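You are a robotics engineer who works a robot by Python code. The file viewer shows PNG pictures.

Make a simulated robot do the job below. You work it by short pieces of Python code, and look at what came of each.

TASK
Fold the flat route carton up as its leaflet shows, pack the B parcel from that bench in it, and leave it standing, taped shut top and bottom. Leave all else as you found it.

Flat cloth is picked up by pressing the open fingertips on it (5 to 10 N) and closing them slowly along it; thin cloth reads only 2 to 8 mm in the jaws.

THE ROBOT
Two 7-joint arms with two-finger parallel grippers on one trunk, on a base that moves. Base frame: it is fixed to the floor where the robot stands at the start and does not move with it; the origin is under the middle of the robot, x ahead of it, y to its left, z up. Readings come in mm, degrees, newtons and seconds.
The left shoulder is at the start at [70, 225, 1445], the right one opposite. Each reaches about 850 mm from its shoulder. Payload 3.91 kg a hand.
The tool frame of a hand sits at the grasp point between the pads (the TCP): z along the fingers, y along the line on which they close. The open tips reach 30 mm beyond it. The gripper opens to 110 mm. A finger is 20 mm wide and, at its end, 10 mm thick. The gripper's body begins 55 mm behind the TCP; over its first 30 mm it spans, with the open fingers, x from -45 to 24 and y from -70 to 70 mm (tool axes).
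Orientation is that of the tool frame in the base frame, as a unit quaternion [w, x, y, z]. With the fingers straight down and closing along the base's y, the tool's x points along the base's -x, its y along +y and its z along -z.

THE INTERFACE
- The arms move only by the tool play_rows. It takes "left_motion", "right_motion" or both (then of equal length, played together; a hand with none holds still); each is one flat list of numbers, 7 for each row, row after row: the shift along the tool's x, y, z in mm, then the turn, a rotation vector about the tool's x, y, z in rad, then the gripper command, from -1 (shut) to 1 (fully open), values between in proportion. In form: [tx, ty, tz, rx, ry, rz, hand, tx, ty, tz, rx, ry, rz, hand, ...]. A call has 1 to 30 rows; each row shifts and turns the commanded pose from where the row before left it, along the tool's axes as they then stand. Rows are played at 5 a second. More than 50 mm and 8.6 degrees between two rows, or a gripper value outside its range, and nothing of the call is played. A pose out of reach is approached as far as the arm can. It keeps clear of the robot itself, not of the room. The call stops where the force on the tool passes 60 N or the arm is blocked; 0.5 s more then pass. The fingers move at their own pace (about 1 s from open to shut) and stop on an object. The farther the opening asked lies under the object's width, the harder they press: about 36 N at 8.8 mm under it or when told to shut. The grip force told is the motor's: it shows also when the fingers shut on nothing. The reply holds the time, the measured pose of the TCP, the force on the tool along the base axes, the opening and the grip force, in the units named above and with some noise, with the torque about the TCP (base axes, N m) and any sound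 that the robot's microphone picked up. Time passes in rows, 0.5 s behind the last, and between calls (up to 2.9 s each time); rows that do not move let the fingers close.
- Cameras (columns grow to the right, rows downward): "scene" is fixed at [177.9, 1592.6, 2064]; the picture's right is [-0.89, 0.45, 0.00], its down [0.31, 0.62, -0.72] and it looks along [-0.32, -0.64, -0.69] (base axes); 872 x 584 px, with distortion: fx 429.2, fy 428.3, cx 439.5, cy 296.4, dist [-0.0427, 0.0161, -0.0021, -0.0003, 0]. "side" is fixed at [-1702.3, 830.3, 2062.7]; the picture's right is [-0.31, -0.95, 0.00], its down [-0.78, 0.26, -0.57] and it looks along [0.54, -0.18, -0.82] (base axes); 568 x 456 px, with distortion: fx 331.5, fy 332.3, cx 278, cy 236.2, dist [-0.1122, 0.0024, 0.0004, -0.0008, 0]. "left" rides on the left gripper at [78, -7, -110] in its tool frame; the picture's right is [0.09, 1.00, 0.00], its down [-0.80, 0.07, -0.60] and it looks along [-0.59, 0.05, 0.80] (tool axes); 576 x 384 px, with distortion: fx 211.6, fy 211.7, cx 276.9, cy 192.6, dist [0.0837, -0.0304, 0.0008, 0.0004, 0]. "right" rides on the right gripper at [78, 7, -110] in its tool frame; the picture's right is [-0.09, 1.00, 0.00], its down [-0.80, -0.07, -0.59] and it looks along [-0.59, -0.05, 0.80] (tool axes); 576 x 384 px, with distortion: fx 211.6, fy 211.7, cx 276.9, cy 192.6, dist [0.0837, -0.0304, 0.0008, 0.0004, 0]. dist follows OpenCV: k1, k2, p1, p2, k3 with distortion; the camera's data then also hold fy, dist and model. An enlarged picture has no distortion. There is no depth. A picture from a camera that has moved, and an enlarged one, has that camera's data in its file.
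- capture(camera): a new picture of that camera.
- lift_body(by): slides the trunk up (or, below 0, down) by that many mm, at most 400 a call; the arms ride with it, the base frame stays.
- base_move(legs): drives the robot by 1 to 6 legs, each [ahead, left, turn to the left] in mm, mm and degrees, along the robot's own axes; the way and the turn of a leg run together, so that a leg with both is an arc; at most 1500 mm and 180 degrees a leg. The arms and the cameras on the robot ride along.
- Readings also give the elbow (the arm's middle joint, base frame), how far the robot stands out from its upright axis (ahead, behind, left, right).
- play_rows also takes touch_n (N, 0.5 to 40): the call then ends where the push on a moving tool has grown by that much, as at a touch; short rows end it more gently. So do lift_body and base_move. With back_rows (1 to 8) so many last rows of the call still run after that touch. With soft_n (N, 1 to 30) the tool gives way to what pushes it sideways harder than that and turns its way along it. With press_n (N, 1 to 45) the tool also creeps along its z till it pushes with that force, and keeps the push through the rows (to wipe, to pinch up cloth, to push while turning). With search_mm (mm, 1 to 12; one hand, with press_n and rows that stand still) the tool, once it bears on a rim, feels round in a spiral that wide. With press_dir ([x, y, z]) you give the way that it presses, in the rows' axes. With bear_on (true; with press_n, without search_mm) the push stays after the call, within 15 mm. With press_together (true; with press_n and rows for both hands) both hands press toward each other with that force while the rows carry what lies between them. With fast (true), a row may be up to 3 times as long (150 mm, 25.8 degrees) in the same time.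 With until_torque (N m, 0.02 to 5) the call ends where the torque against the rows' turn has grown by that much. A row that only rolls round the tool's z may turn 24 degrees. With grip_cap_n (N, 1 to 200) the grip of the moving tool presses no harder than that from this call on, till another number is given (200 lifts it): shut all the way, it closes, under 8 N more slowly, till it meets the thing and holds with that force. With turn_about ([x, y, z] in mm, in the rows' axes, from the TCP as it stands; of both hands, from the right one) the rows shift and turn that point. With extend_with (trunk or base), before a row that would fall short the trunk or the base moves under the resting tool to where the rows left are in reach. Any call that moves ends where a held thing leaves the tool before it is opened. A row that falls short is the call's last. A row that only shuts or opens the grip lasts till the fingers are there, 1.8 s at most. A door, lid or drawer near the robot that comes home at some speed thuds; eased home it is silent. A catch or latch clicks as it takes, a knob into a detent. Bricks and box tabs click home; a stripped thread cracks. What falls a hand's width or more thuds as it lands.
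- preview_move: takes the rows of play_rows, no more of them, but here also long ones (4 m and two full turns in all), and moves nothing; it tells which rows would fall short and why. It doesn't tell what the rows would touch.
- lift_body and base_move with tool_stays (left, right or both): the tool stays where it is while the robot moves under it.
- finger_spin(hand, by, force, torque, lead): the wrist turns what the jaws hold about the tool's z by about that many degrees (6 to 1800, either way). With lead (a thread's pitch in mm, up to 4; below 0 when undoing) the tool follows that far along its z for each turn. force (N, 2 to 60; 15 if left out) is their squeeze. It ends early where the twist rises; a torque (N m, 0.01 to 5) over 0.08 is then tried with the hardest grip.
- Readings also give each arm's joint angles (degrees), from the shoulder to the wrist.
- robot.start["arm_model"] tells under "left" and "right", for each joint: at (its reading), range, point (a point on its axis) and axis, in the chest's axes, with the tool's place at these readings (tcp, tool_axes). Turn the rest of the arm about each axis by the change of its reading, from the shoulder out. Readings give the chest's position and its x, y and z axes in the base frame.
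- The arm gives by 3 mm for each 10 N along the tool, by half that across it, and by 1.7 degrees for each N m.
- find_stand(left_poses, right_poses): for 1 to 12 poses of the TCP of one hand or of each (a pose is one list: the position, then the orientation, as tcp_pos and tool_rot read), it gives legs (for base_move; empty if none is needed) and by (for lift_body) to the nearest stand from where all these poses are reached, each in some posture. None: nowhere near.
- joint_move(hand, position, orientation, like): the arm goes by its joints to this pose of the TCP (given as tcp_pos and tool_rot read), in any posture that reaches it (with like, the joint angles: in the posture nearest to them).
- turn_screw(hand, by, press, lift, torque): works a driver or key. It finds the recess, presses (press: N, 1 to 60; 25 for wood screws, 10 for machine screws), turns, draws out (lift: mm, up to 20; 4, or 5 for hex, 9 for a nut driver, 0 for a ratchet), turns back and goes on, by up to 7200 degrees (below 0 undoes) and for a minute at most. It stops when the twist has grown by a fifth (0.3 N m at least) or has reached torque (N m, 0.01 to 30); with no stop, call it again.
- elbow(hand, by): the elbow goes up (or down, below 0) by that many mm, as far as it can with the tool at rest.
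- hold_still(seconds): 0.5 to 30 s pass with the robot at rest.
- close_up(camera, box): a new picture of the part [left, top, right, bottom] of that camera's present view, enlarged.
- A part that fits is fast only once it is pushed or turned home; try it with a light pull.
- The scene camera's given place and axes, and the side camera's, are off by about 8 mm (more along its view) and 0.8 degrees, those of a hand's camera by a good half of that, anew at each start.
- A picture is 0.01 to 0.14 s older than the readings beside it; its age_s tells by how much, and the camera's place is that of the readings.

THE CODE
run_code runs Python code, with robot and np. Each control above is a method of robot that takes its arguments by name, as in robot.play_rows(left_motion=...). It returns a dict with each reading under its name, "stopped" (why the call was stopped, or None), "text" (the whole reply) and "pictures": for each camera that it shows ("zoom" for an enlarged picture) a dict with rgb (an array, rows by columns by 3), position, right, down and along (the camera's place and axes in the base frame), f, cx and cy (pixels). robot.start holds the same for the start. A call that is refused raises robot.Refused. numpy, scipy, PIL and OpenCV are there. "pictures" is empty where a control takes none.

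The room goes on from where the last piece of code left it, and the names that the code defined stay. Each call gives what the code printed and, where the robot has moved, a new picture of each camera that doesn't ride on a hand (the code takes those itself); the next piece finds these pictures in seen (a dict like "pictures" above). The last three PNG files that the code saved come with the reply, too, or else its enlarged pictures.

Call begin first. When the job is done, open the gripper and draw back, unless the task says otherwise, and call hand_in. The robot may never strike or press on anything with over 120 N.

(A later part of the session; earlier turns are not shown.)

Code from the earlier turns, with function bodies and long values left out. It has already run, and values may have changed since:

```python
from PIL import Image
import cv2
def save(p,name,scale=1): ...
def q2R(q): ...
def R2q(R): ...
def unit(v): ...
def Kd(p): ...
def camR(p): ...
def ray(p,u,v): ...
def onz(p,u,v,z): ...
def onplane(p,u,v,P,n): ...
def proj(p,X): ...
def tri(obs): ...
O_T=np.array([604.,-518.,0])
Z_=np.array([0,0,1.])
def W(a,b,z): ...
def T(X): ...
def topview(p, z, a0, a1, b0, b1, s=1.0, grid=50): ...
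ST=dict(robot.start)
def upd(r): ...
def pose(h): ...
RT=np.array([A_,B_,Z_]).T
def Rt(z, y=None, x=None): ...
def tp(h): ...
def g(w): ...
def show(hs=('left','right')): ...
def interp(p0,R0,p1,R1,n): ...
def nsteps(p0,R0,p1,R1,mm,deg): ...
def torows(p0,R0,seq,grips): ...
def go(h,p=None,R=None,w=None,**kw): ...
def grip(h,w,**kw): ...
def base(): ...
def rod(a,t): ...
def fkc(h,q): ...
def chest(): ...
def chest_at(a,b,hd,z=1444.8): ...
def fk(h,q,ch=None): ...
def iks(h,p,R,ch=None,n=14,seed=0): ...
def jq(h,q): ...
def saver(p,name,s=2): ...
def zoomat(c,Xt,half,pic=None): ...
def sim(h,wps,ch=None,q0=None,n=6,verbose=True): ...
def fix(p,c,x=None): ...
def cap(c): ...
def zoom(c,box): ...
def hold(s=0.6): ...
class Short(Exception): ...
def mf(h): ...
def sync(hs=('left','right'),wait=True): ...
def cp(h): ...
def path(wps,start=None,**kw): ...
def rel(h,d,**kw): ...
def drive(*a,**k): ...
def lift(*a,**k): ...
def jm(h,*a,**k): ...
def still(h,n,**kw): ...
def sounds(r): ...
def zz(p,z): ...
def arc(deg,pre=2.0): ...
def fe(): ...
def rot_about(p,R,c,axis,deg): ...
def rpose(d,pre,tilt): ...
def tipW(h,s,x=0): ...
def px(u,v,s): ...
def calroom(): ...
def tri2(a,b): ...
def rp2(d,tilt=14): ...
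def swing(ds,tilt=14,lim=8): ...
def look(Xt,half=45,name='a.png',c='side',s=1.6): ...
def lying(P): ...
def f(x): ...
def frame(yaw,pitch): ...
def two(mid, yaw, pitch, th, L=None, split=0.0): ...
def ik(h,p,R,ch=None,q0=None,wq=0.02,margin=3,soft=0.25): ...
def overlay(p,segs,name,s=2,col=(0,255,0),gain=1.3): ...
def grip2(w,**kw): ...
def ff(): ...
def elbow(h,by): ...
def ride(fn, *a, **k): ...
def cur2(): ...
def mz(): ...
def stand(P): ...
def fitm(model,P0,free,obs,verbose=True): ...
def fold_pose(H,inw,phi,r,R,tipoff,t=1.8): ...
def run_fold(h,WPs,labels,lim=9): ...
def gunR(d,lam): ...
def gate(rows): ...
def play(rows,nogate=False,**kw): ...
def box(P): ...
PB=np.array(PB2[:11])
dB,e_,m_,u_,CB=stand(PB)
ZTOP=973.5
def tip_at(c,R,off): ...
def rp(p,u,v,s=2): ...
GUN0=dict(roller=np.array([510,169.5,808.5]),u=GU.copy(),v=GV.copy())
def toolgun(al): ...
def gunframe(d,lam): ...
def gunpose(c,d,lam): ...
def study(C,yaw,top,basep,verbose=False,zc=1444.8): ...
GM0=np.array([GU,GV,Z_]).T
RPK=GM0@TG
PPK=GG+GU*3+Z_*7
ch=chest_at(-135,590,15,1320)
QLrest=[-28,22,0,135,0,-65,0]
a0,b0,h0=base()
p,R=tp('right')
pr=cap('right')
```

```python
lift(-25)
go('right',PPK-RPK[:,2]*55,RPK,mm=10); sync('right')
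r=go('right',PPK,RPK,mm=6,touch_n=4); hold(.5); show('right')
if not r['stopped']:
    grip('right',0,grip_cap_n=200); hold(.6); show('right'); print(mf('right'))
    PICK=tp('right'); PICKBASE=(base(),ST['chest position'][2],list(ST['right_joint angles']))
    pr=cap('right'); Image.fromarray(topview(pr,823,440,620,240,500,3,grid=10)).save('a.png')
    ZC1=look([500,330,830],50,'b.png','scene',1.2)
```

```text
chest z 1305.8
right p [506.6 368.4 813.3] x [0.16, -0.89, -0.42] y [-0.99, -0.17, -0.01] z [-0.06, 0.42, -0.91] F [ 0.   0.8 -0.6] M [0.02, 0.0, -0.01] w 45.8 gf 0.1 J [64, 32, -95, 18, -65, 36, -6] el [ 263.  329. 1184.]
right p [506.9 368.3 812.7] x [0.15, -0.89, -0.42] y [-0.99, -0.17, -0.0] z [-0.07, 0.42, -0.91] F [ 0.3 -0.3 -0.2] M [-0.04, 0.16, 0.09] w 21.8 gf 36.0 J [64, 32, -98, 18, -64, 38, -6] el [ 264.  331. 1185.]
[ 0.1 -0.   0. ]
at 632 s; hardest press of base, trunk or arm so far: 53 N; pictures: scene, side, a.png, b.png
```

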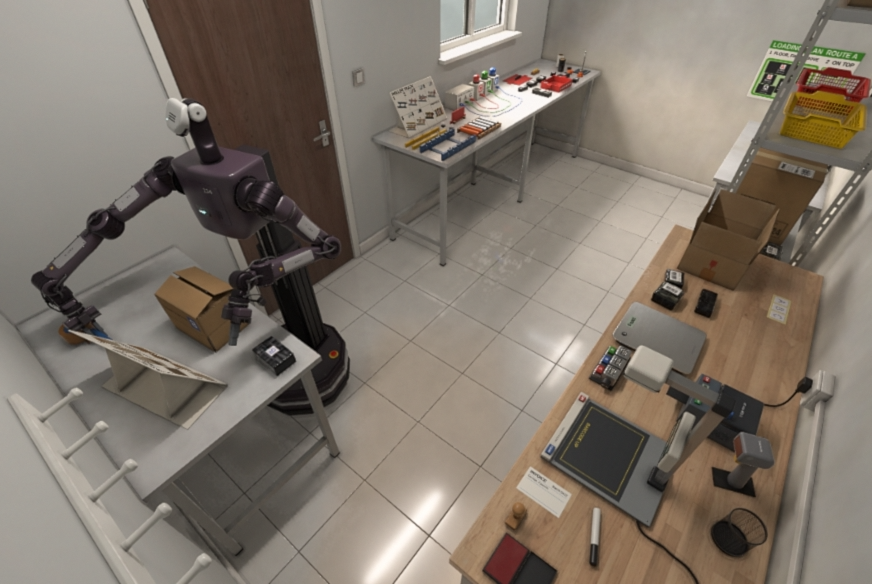

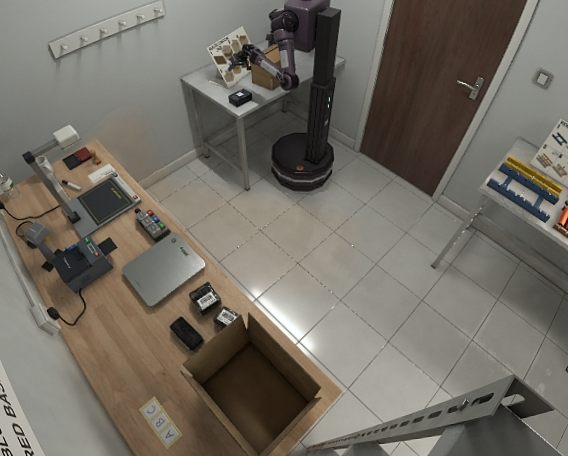

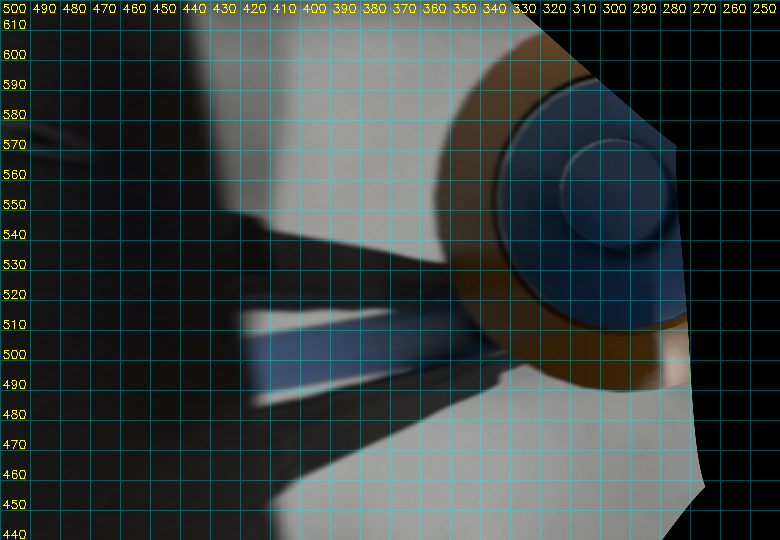

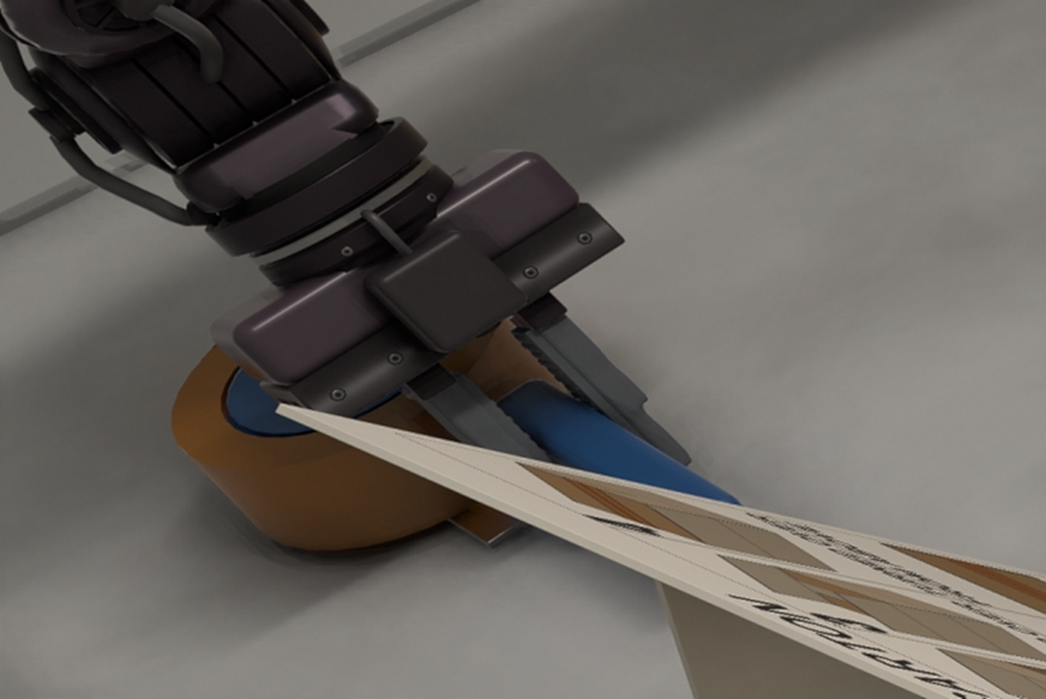

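```python
pp,Rp=PICK
GT=Rp.T@GM0                      # gun axes in the tool frame
RCt=Rp.T@(GUN0['roller']-pp)     # roller centre in the tool frame
print(RCt,np.round(GT,3).tolist())
REF=cap('right')
def slip(name='s.png'):
    p=cap('right'); a=np.asarray(REF['rgb'])[0:200,170:420].astype(np.uint8); b=np.asarray(p['rgb'])[0:200,170:420].astype(np.uint8)
    im=np.hstack([a,b]); im=cv2.resize(im,None,fx=2,fy=2,interpolation=cv2.INTER_CUBIC); im=np.clip(im*1.6,0,255).astype(np.uint8)
    for y in range(0,400,40): im[y,::4]=(0,255,0)
    for x in list(range(0,500,50))+list(range(500,1000,50)): im[::4,x]=(0,255,0)
    Image.fromarray(im).save(name)
lift(20); print(mf('right'),RT.T@np.array(ST['right_moment']))
lift(115); print(mf('right'),np.round(RT.T@np.array(ST['right_moment']),2).tolist()); show('right'); slip()
```

```text
[179.8  30.1 -79.5] [[0.906, 0.001, -0.424], [0.001, -1.0, -0.001], [-0.424, 0.001, -0.906]]
chest z 1321.1
[ 0.1  0.1 -4.8] [0.3 0.1 0. ]
chest z 1438.5
[ 0.   0.1 -4.1] [0.28, 0.15, 0.0]
right p [506.3 367.9 949.3] x [0.15, -0.89, -0.43] y [-0.99, -0.16, -0.01] z [-0.06, 0.43, -0.9] F [-0.6  1.1 -4.4] M [0.28, 0.15, 0.0] w 21.8 gf 35.8 J [64, 32, -94, 17, -66, 36, -8] el [ 261.  331. 1321.]
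at 636 s; hardest press of base, trunk or arm so far: 53 N; pictures: scene, side, s.png
```

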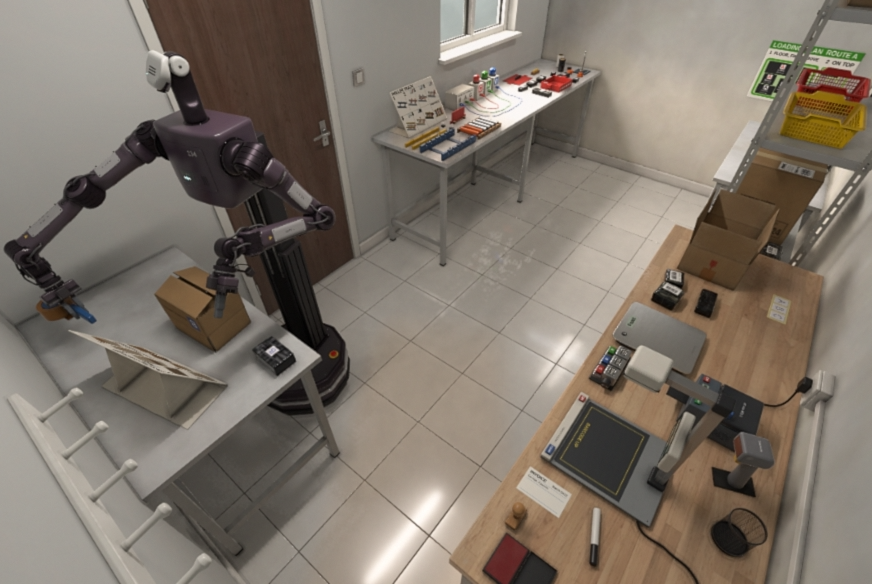

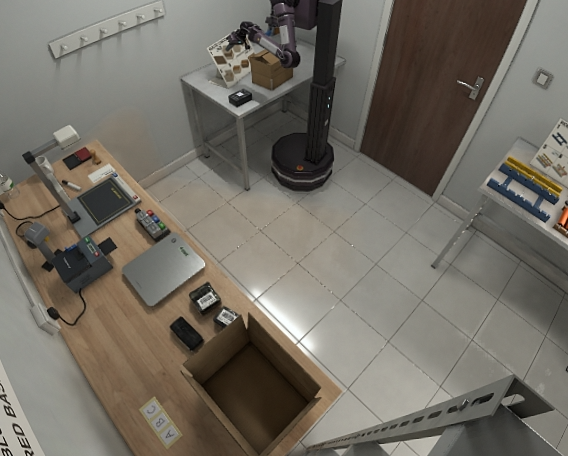

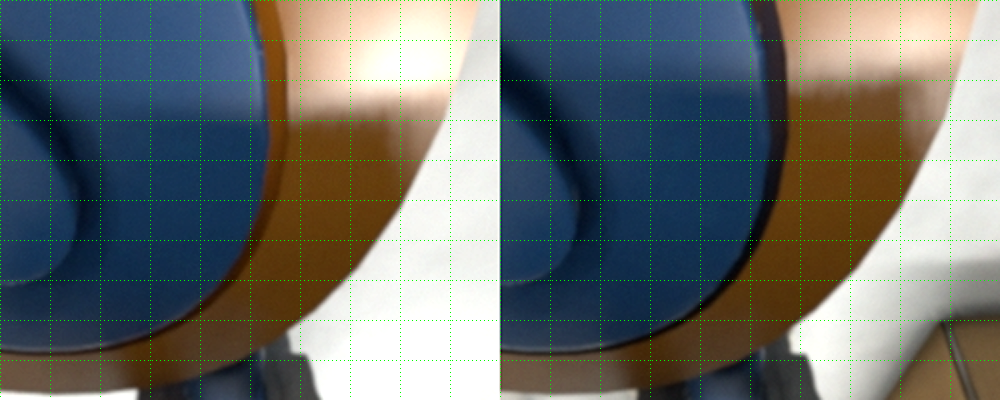

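```python
def gunpose(c,d,lam):
    R=gunframe(d,lam)@GT.T; return np.array(c,float)-R@RCt,R
def roller(meas=True):
    p,R=tp('right') if meas else cp('right'); return p+R@RCt
p,R=cp('right'); go('right',p+[-90,0,140],R,mm=20)
drive(-620,640,15); drive(-620,860,15); show()
a0,b0,h0=base(); hv=np.array([np.cos(np.radians(h0)),np.sin(np.radians(h0)),0]); lv=np.cross(Z_,hv)
ang=np.radians(h0+120); d_=np.array([np.cos(ang),np.sin(ang),0])
Ph=gunpose(np.array([a0,b0,960])+hv*560-lv*300,d_,-10)
sim('right',[Ph]); go('right',*Ph,mm=25,deg=7,preview=True);
```

```text
base [-619.7  638.1   15.3]
base [-619.1  861.3   15.3]
left p [-274.3 1236.7 1119.7] x [-0.78, 0.16, -0.61] y [-0.07, 0.94, 0.33] z [0.63, 0.3, -0.72] F [0.1 0.9 0.4] M [0.04, 0.01, -0.01] w 0.0 gf 23.5 J [-29, 21, 1, 136, -1, -64, 0] el [-750. 1177. 1188.]
right p [ -74.3  627.9 1087.3] x [0.15, -0.89, -0.42] y [-0.99, -0.17, -0.0] z [-0.07, 0.42, -0.91] F [ 0.   0.8 -5. ] M [0.3, 0.14, 0.0] w 21.8 gf 35.8 J [54, 71, -63, 86, -74, 14, 16] el [-327.  421. 1381.]
right [  42.6  671.9 1148.4] q [4, 40, -22, 71, 22, 50, 65] err 0.1 el [-409.  491. 1209.] wr [ -89.  559. 1069.]
every row is in reach
at 646 s; hardest press of base, trunk or arm so far: 53 N; pictures: scene, side
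```

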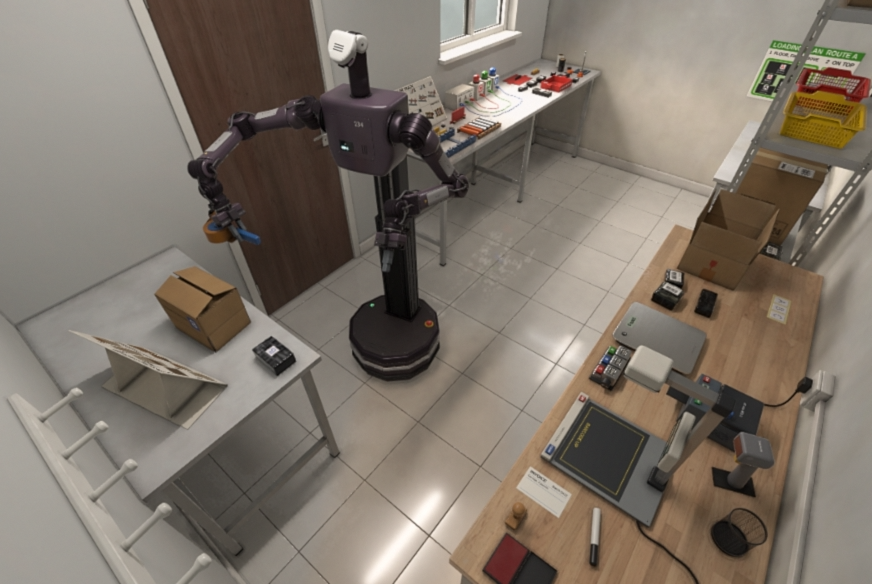

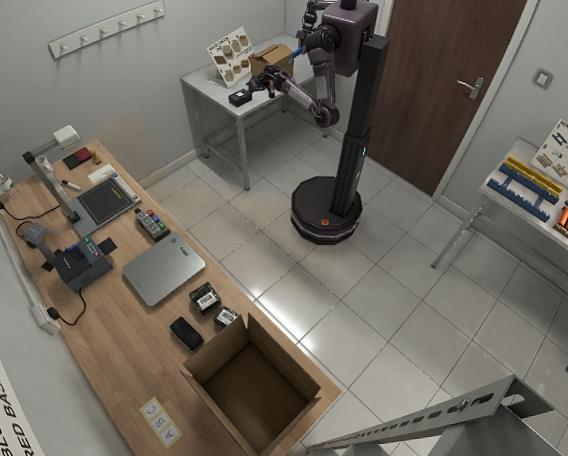

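```python
Ph=gunpose(np.array([a0,b0,985])+hv*450-lv*280,d_,-10)
go('right',*Ph,mm=20,deg=5); hold(.5); show('right'); print(roller())
slip('s.png')
ZS1=look(roller()+[0,0,60],30,'a.png','side'); ZC1=look(roller()+[0,0,60],55,'b.png','scene',1.2)
```

```text
right p [ -71.  661. 1174.] x [0.19, 0.41, -0.89] y [-0.7, 0.69, 0.17] z [0.69, 0.59, 0.42] F [-0.4 -0.4 -3.5] M [-0.02, 0.01, 0.0] w 21.8 gf 36.0 J [7, 66, -65, 90, 73, 30, 87] el [-399.  415. 1302.]
[-112.4  709.5  985.6]
at 651 s; hardest press of base, trunk or arm so far: 53 N; pictures: scene, side, s.png, a.png, b.png
```

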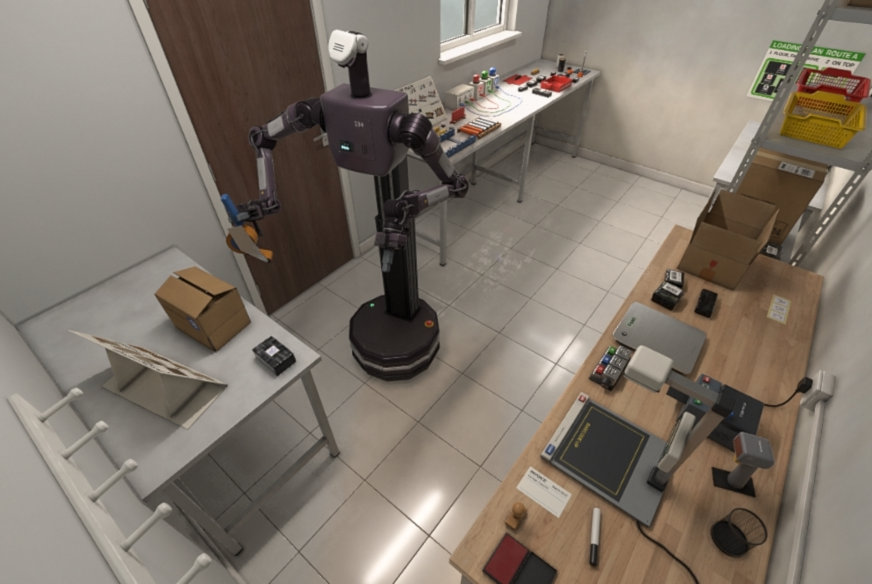

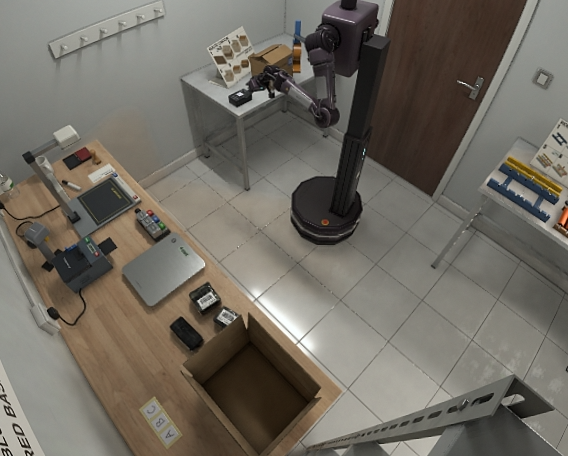

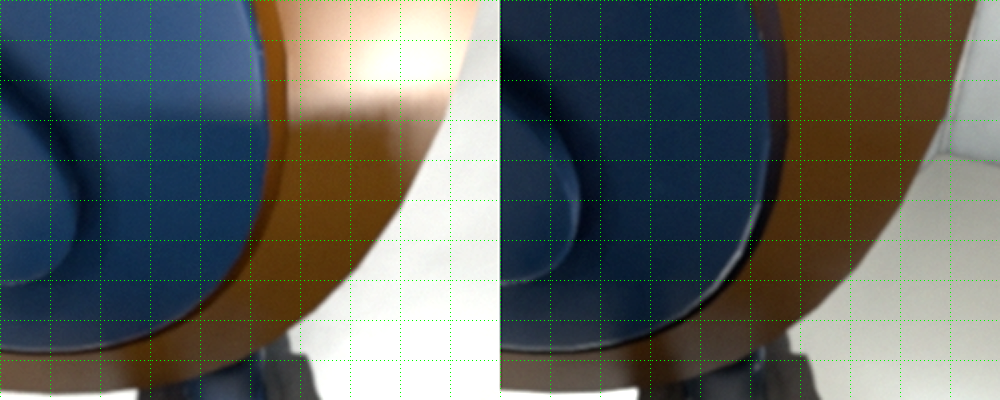

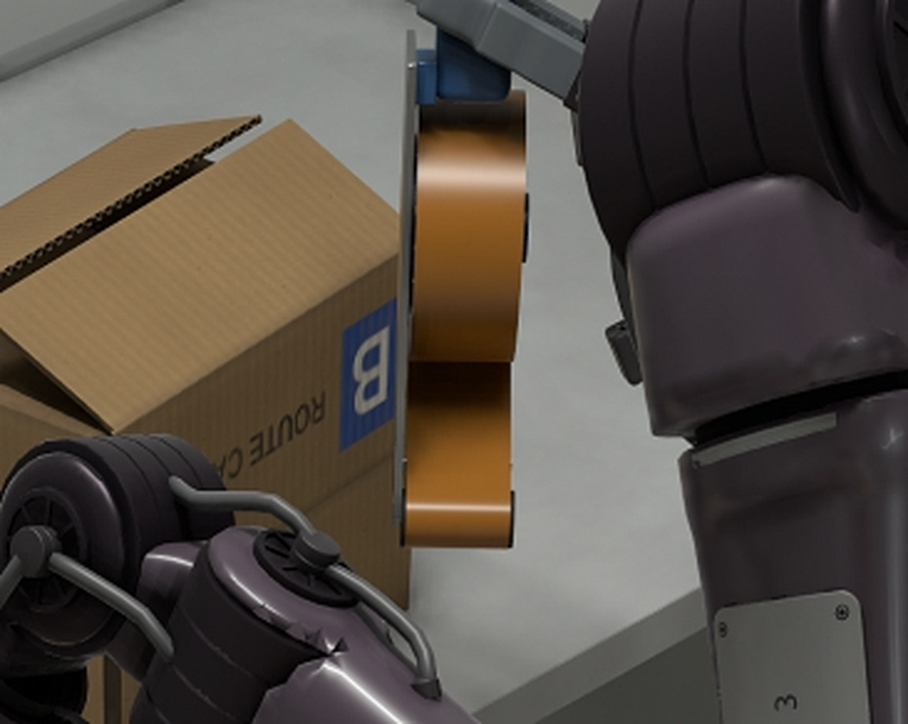

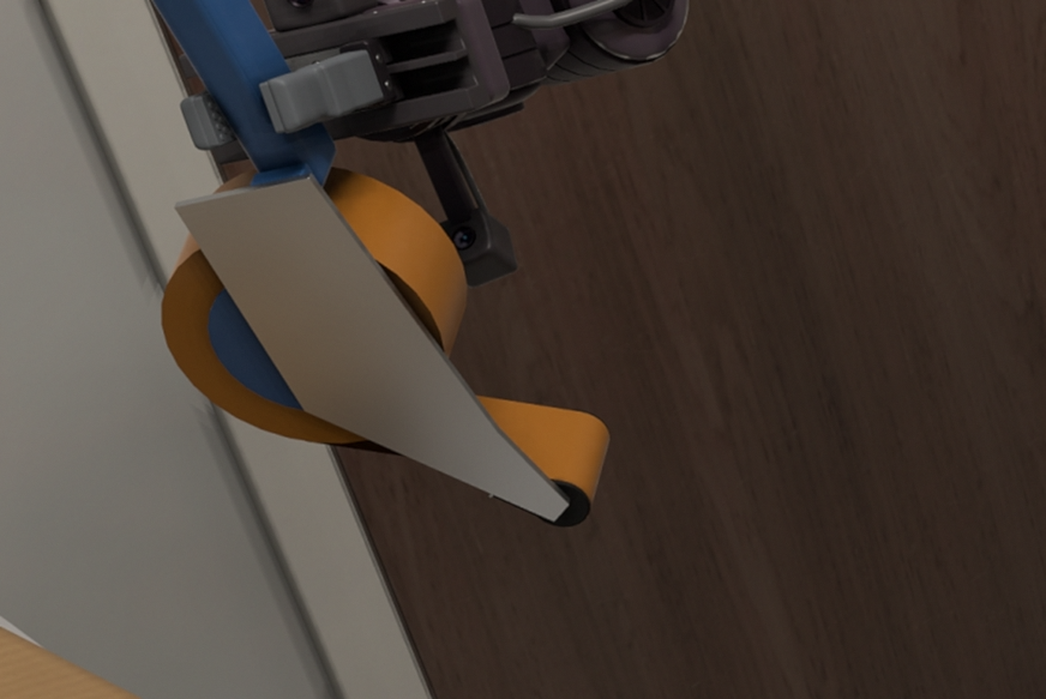

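```python
elbow('right',-120); sync('right'); show('right')
drive(-620,861,-22); drive(-265,880,-22); show(); print(roller())
R1=Rt(e_*0.5-Z_*0.866,x=-e_)
pL=zz(CB-e_*150,1110)
q,e=ik('left',pL,R1,q0=[26,38,-57,105,-48,-37,57]); print(q,e)
sim('left',[(pL,R1)]); go('left',pL,R1,mm=20,deg=6,preview=True);
```

```text
right p [ -70.7  661.2 1174.4] x [0.19, 0.41, -0.89] y [-0.7, 0.69, 0.17] z [0.69, 0.59, 0.42] F [-0.3 -0.7 -4.3] M [0.07, 0.05, -0.01] w 21.8 gf 35.8 J [-24, 25, 15, 98, -17, 47, 38] el [-546.  513. 1187.]
base [-621.6  865.3  -22.1]
base [-263.1  878.   -22.5]
left p [ 235.2  969.  1118.9] x [-0.53, 0.59, -0.61] y [0.51, 0.79, 0.33] z [0.68, -0.14, -0.72] F [ 0.5 -0.2 -1. ] M [0.0, -0.01, -0.02] w 0.0 gf 23.4 J [-29, 21, 1, 135, -1, -65, 0] el [-181. 1208. 1186.]
right p [  50.3  387.3 1174.4] x [0.4, 0.21, -0.89] y [-0.13, 0.98, 0.17] z [0.91, 0.05, 0.42] F [-0.4 -0.4 -4.3] M [0.02, 0.0, 0.0] w 21.8 gf 36.4 J [-24, 25, 15, 98, -17, 47, 38] el [-423.  558. 1186.]
[ 46.1 451.2 986.1]
[ 36.4  47.9 -48.5 118.6 -70.1 -26.7  75.6] 0.006120437916961805
left [ 159.4  798.  1110. ] q [-6, -20, 9, 116, -81, -81, 10] err 55.7 el [-164.  975. 1158.] wr [ 113.  873. 1240.]
every row is in reach
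at 661 s; hardest press of base, trunk or arm so far: 53 N; pictures: scene, side
```

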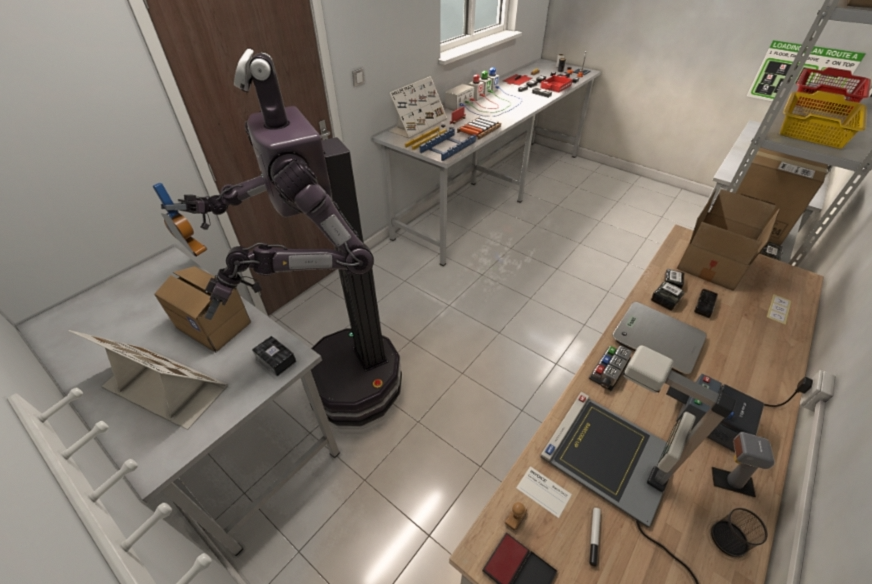

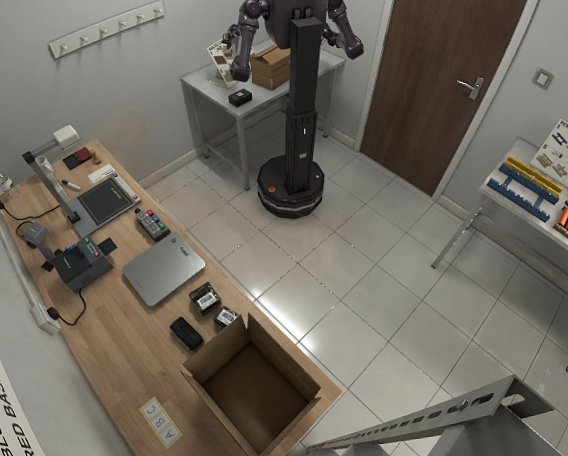

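```python
pL=zz(CB-e_*230,1110)
q,e=ik('left',pL,R1,q0=[30,55,-55,115,-60,-30,70]); print(q,e); assert e<1
jq('left',q); grip('left',64,grip_cap_n=200)
go('left',zz(CB-e_*100,1090),R1,mm=20); sync('left'); show('left')
pl=cap('left'); PLs=pl
PB2=np.array(list(PB)+[94,85,65,73]); dB=box(PB2)[0]
segs=[(dB['Nl3'],dB['Nr3']),(dB['Fl3'],dB['Fr3']),(dB['Nl2'],dB['Nl3']),(dB['Fl2'],dB['Fl3']),(dB['Ln2'],dB['Lf2']),(dB['Nl2'],dB['Nr2']),(dB['Fl2'],dB['Fr2'])]
overlay(pl,segs,'a.png',2)
```

```text
[ 30.6  68.4 -47.9 128.7 -58.7 -17.2  71.8] 0.00362791824644897
left p [ 168.6  748.1 1090.1] x [-0.12, 0.86, -0.5] y [0.99, 0.14, 0.0] z [0.07, -0.49, -0.87] F [-0.1  0.3 -0.1] M [-0.01, -0.0, 0.02] w 63.8 gf 0.1 J [41, 40, -55, 110, -67, -30, 74] el [ 109. 1163. 1267.]
at 668 s; hardest press of base, trunk or arm so far: 53 N; pictures: scene, side, a.png
```

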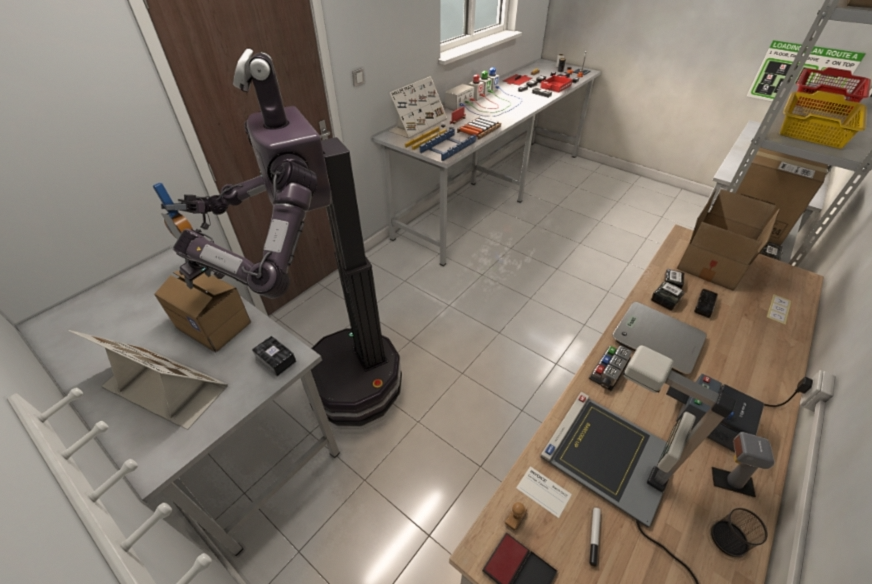

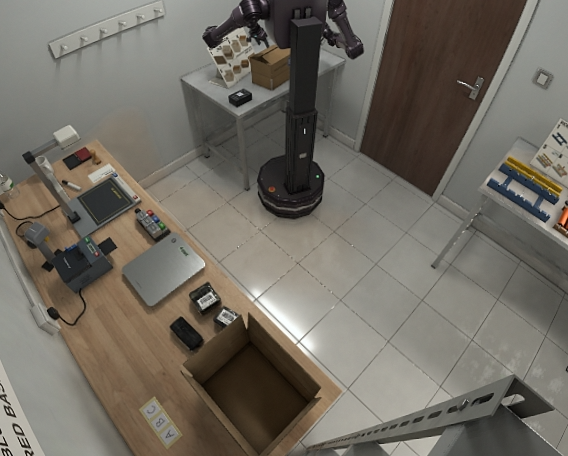

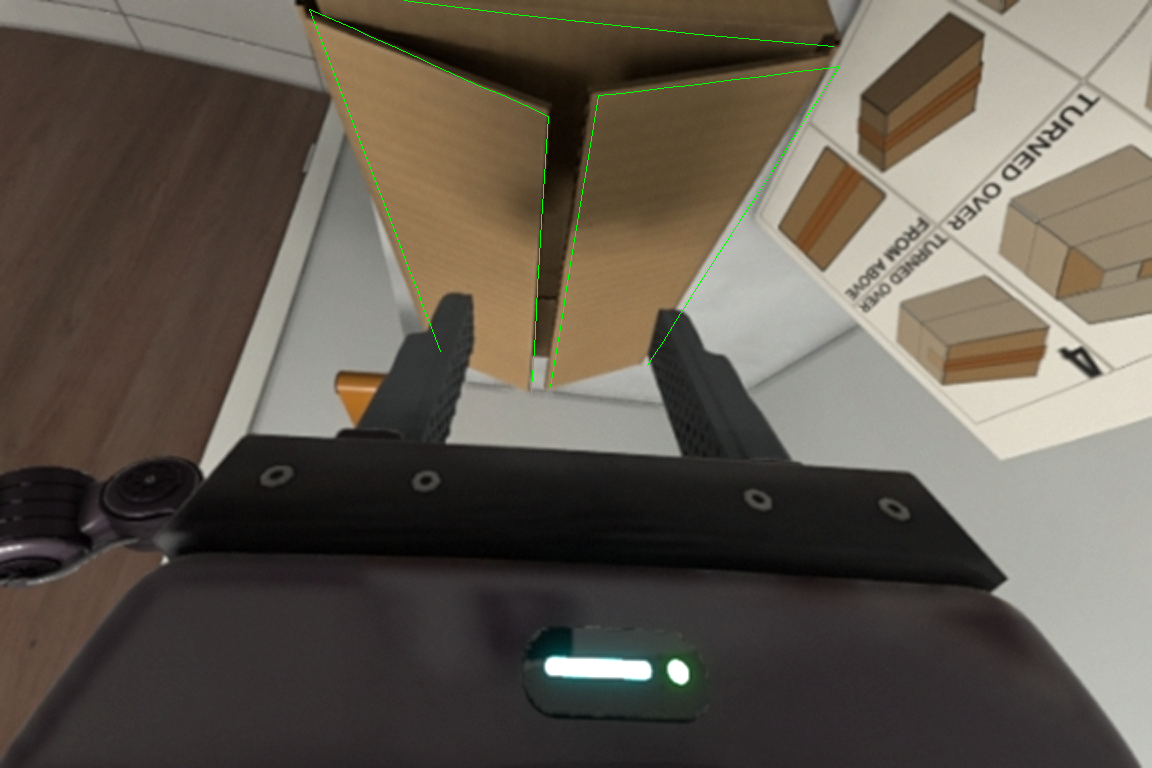

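```python
R1=Rt(e_*np.sin(np.radians(35))-Z_*np.cos(np.radians(35)),x=-e_)
CB=CB-m_*2.5-e_*2
def press_left(es,R=None,ms=0,F=15,top=None,hover=45):
    R=R1 if R is None else R; top=top or ZTOP
    c=zz(CB+e_*es+m_*ms,top); off=[10,0,30]
    path([{'left':(tip_at(c+Z_*hover,R,off),R)}],mm=15,deg=5)
    path([{'left':(tip_at(c+Z_*2,R,off),R)}],mm=5); hold(.5)
    for k in range(7):
        f=mf('left')[2]
        if f>F-1.5: break
        rel('left',[0,0,-float(np.clip((F-f)/2.4,1,3))],mm=1.5); hold(.5)
    p,Rr=tp('left'); print('left tip',p+Rr@off,'F',mf('left'),'M',np.round(RT.T@np.array(ST['left_moment']),2).tolist())
press_left(25,F=18)
pl=cap('left'); PLs=pl
def boxview(p,z,s=3,e0=-160,e1=160,m0=-110,m1=110,grid=20):
    # top view in the carton's frame: right = +e, up = +m
    ee=np.arange(e0,e1,1/s); mm_=np.arange(m1,m0,-1/s); Eg,Mg=np.meshgrid(ee,mm_)
    Xt=zz(CB,z)+Eg.reshape(-1,1)*e_+Mg.reshape(-1,1)*m_; X=O_T+Xt@RT.T
    Xc=(X-p['position'])@camR(p); uv=proj(p,X); uv[(Xc[:,2]<1)|(np.hypot(Xc[:,0],Xc[:,1])>1.8*Xc[:,2])]=-10
    im=cv2.remap(np.asarray(p['rgb']).astype(np.uint8),uv[:,0].reshape(Eg.shape).astype(np.float32),uv[:,1].reshape(Eg.shape).astype(np.float32),cv2.INTER_CUBIC)
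    ov=im.copy()
    for x in range(int(np.ceil(e0/grid))*grid,e1,grid): cv2.line(ov,(int((x-e0)*s),0),(int((x-e0)*s),im.shape[0]),(0,255,255),1)
    for y in range(int(np.ceil(m0/grid))*grid,m1,grid): cv2.line(ov,(0,int((m1-y)*s)),(im.shape[1],int((m1-y)*s)),(0,255,255),1)
    im=cv2.addWeighted(ov,0.25,im,0.75,0)
    for x in range(int(np.ceil(e0/grid))*grid,e1,grid): cv2.putText(im,str(x),(int((x-e0)*s)+2,12),0,0.4,(255,255,0),1)
    for y in range(int(np.ceil(m0/grid))*grid,m1,grid): cv2.putText(im,str(y),(2,int((m1-y)*s)-2),0,0.4,(255,255,0),1)
    return im
Image.fromarray(boxview(pl,ZTOP)).save('a.png'); saver(pl,'b.png',1.5)
```

```text
left tip [181.4 626.2 973.3] F [-0.7  3.4 16.6] M [-0.07, 0.07, 0.01]
at 678 s; hardest press of base, trunk or arm so far: 53 N; pictures: scene, side, a.png, b.png
```

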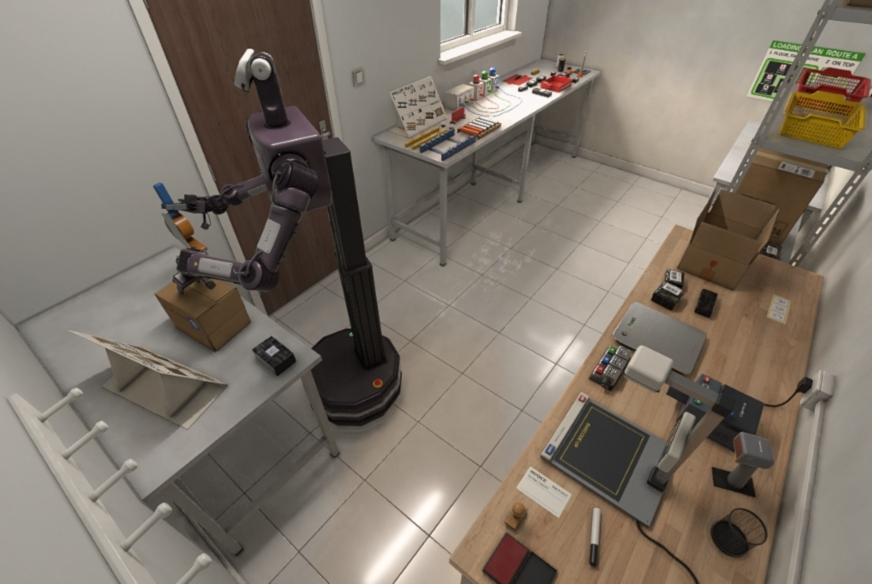

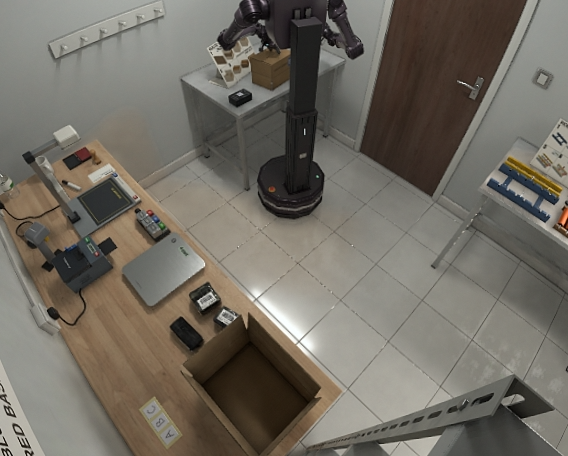

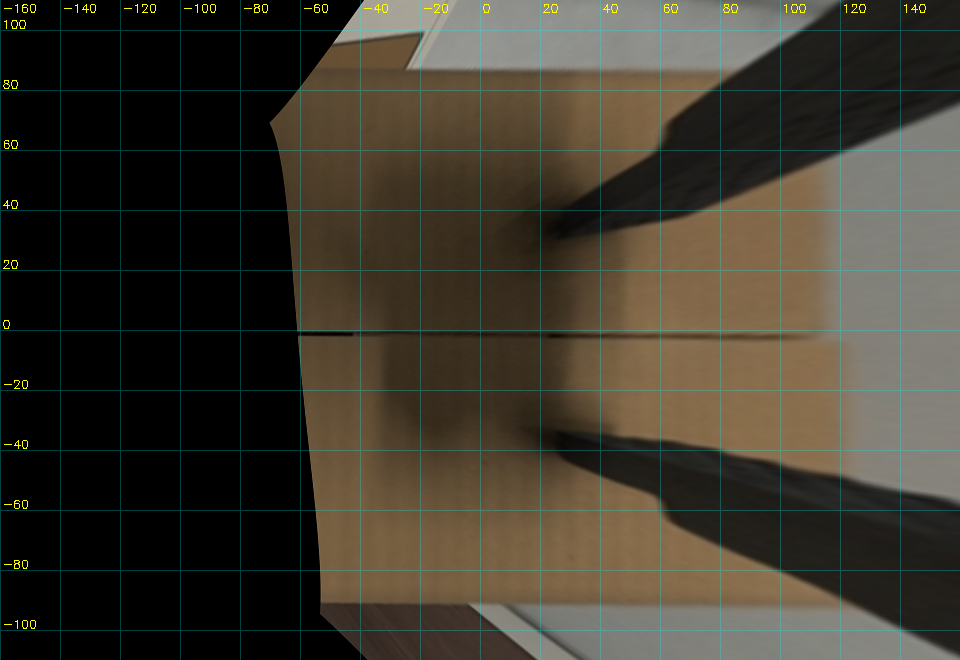

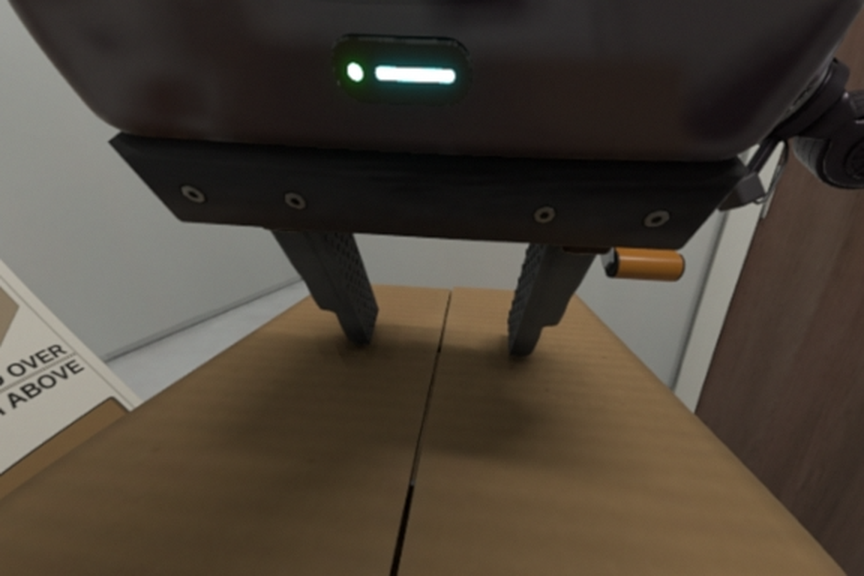

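```python
z=zoomat('left',zz(CB+e_*120,ZTOP),45,pl); saver(z,'a.png',1.6)
ZC1=look(zz(CB-e_*120,ZTOP),32,'b.png','scene',1.1)
ZS1=look(zz(CB-e_*100,ZTOP-20),22,'c.png','side',1.5)
```

```text
at 678 s; hardest press of base, trunk or arm so far: 53 N; pictures: a.png, b.png, c.png
```

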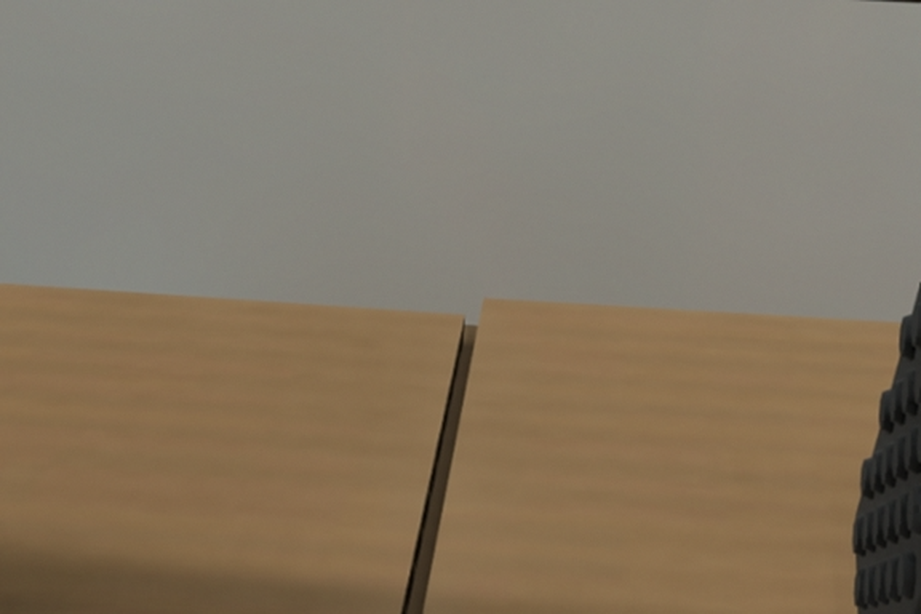

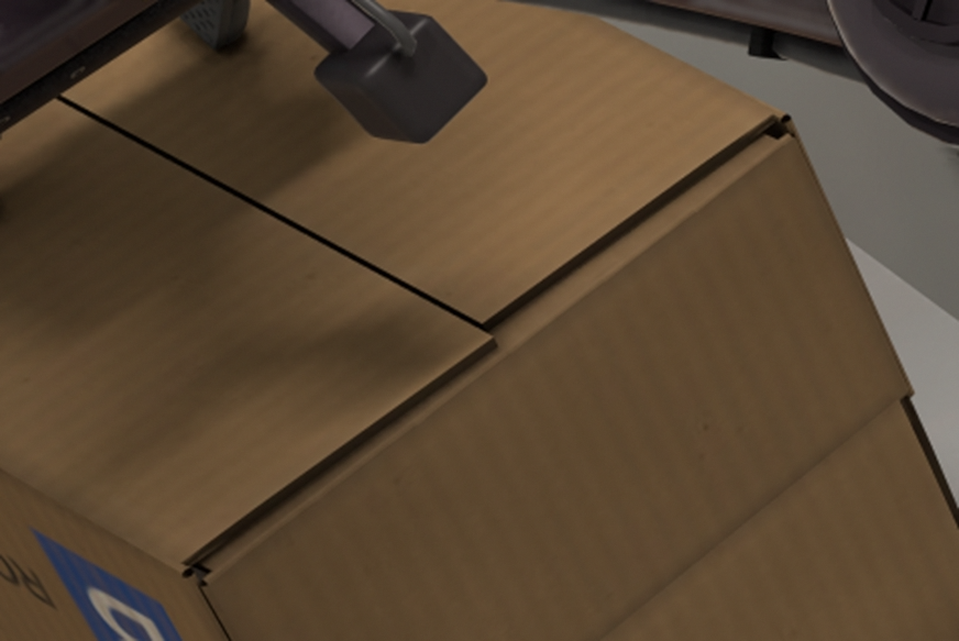

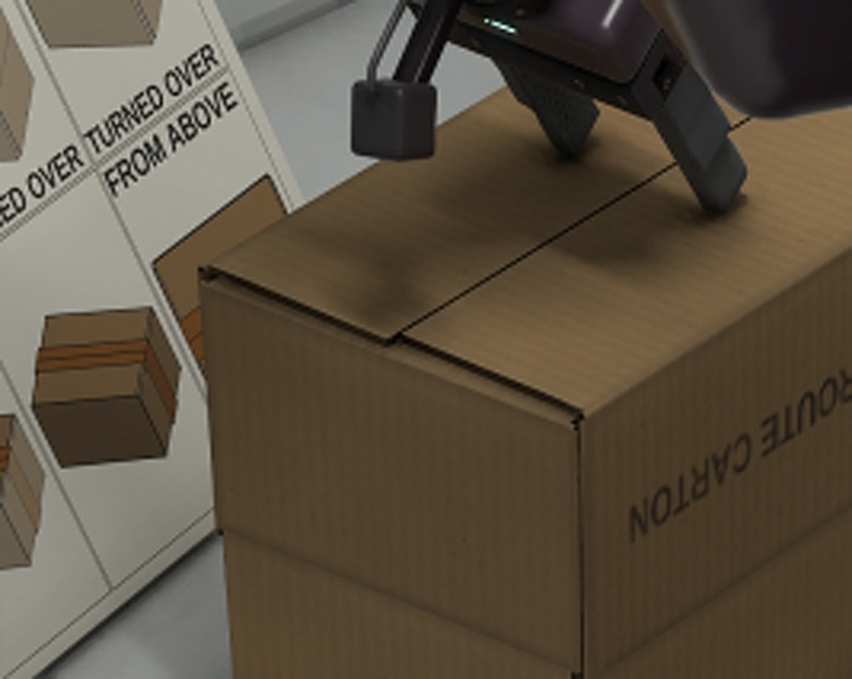

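```python
p,R=cp('left'); c=p+R@[10,0,30]
path([{'left':rot_about(p,R,c,Z_,-k)} for k in (2,4,6)],deg=1); hold(.5); print(mf('left'),ST['left_moment'])
pl=cap('left'); Image.fromarray(boxview(pl,ZTOP)).save('a.png')
ZC1=look(zz(CB-e_*120,ZTOP),32,'b.png','scene',1.1)
```

```text
[-0.6 -1.5 15.8] [-0.24, 0.05, 0.22]
at 680 s; hardest press of base, trunk or arm so far: 53 N; pictures: scene, side, a.png, b.png
```

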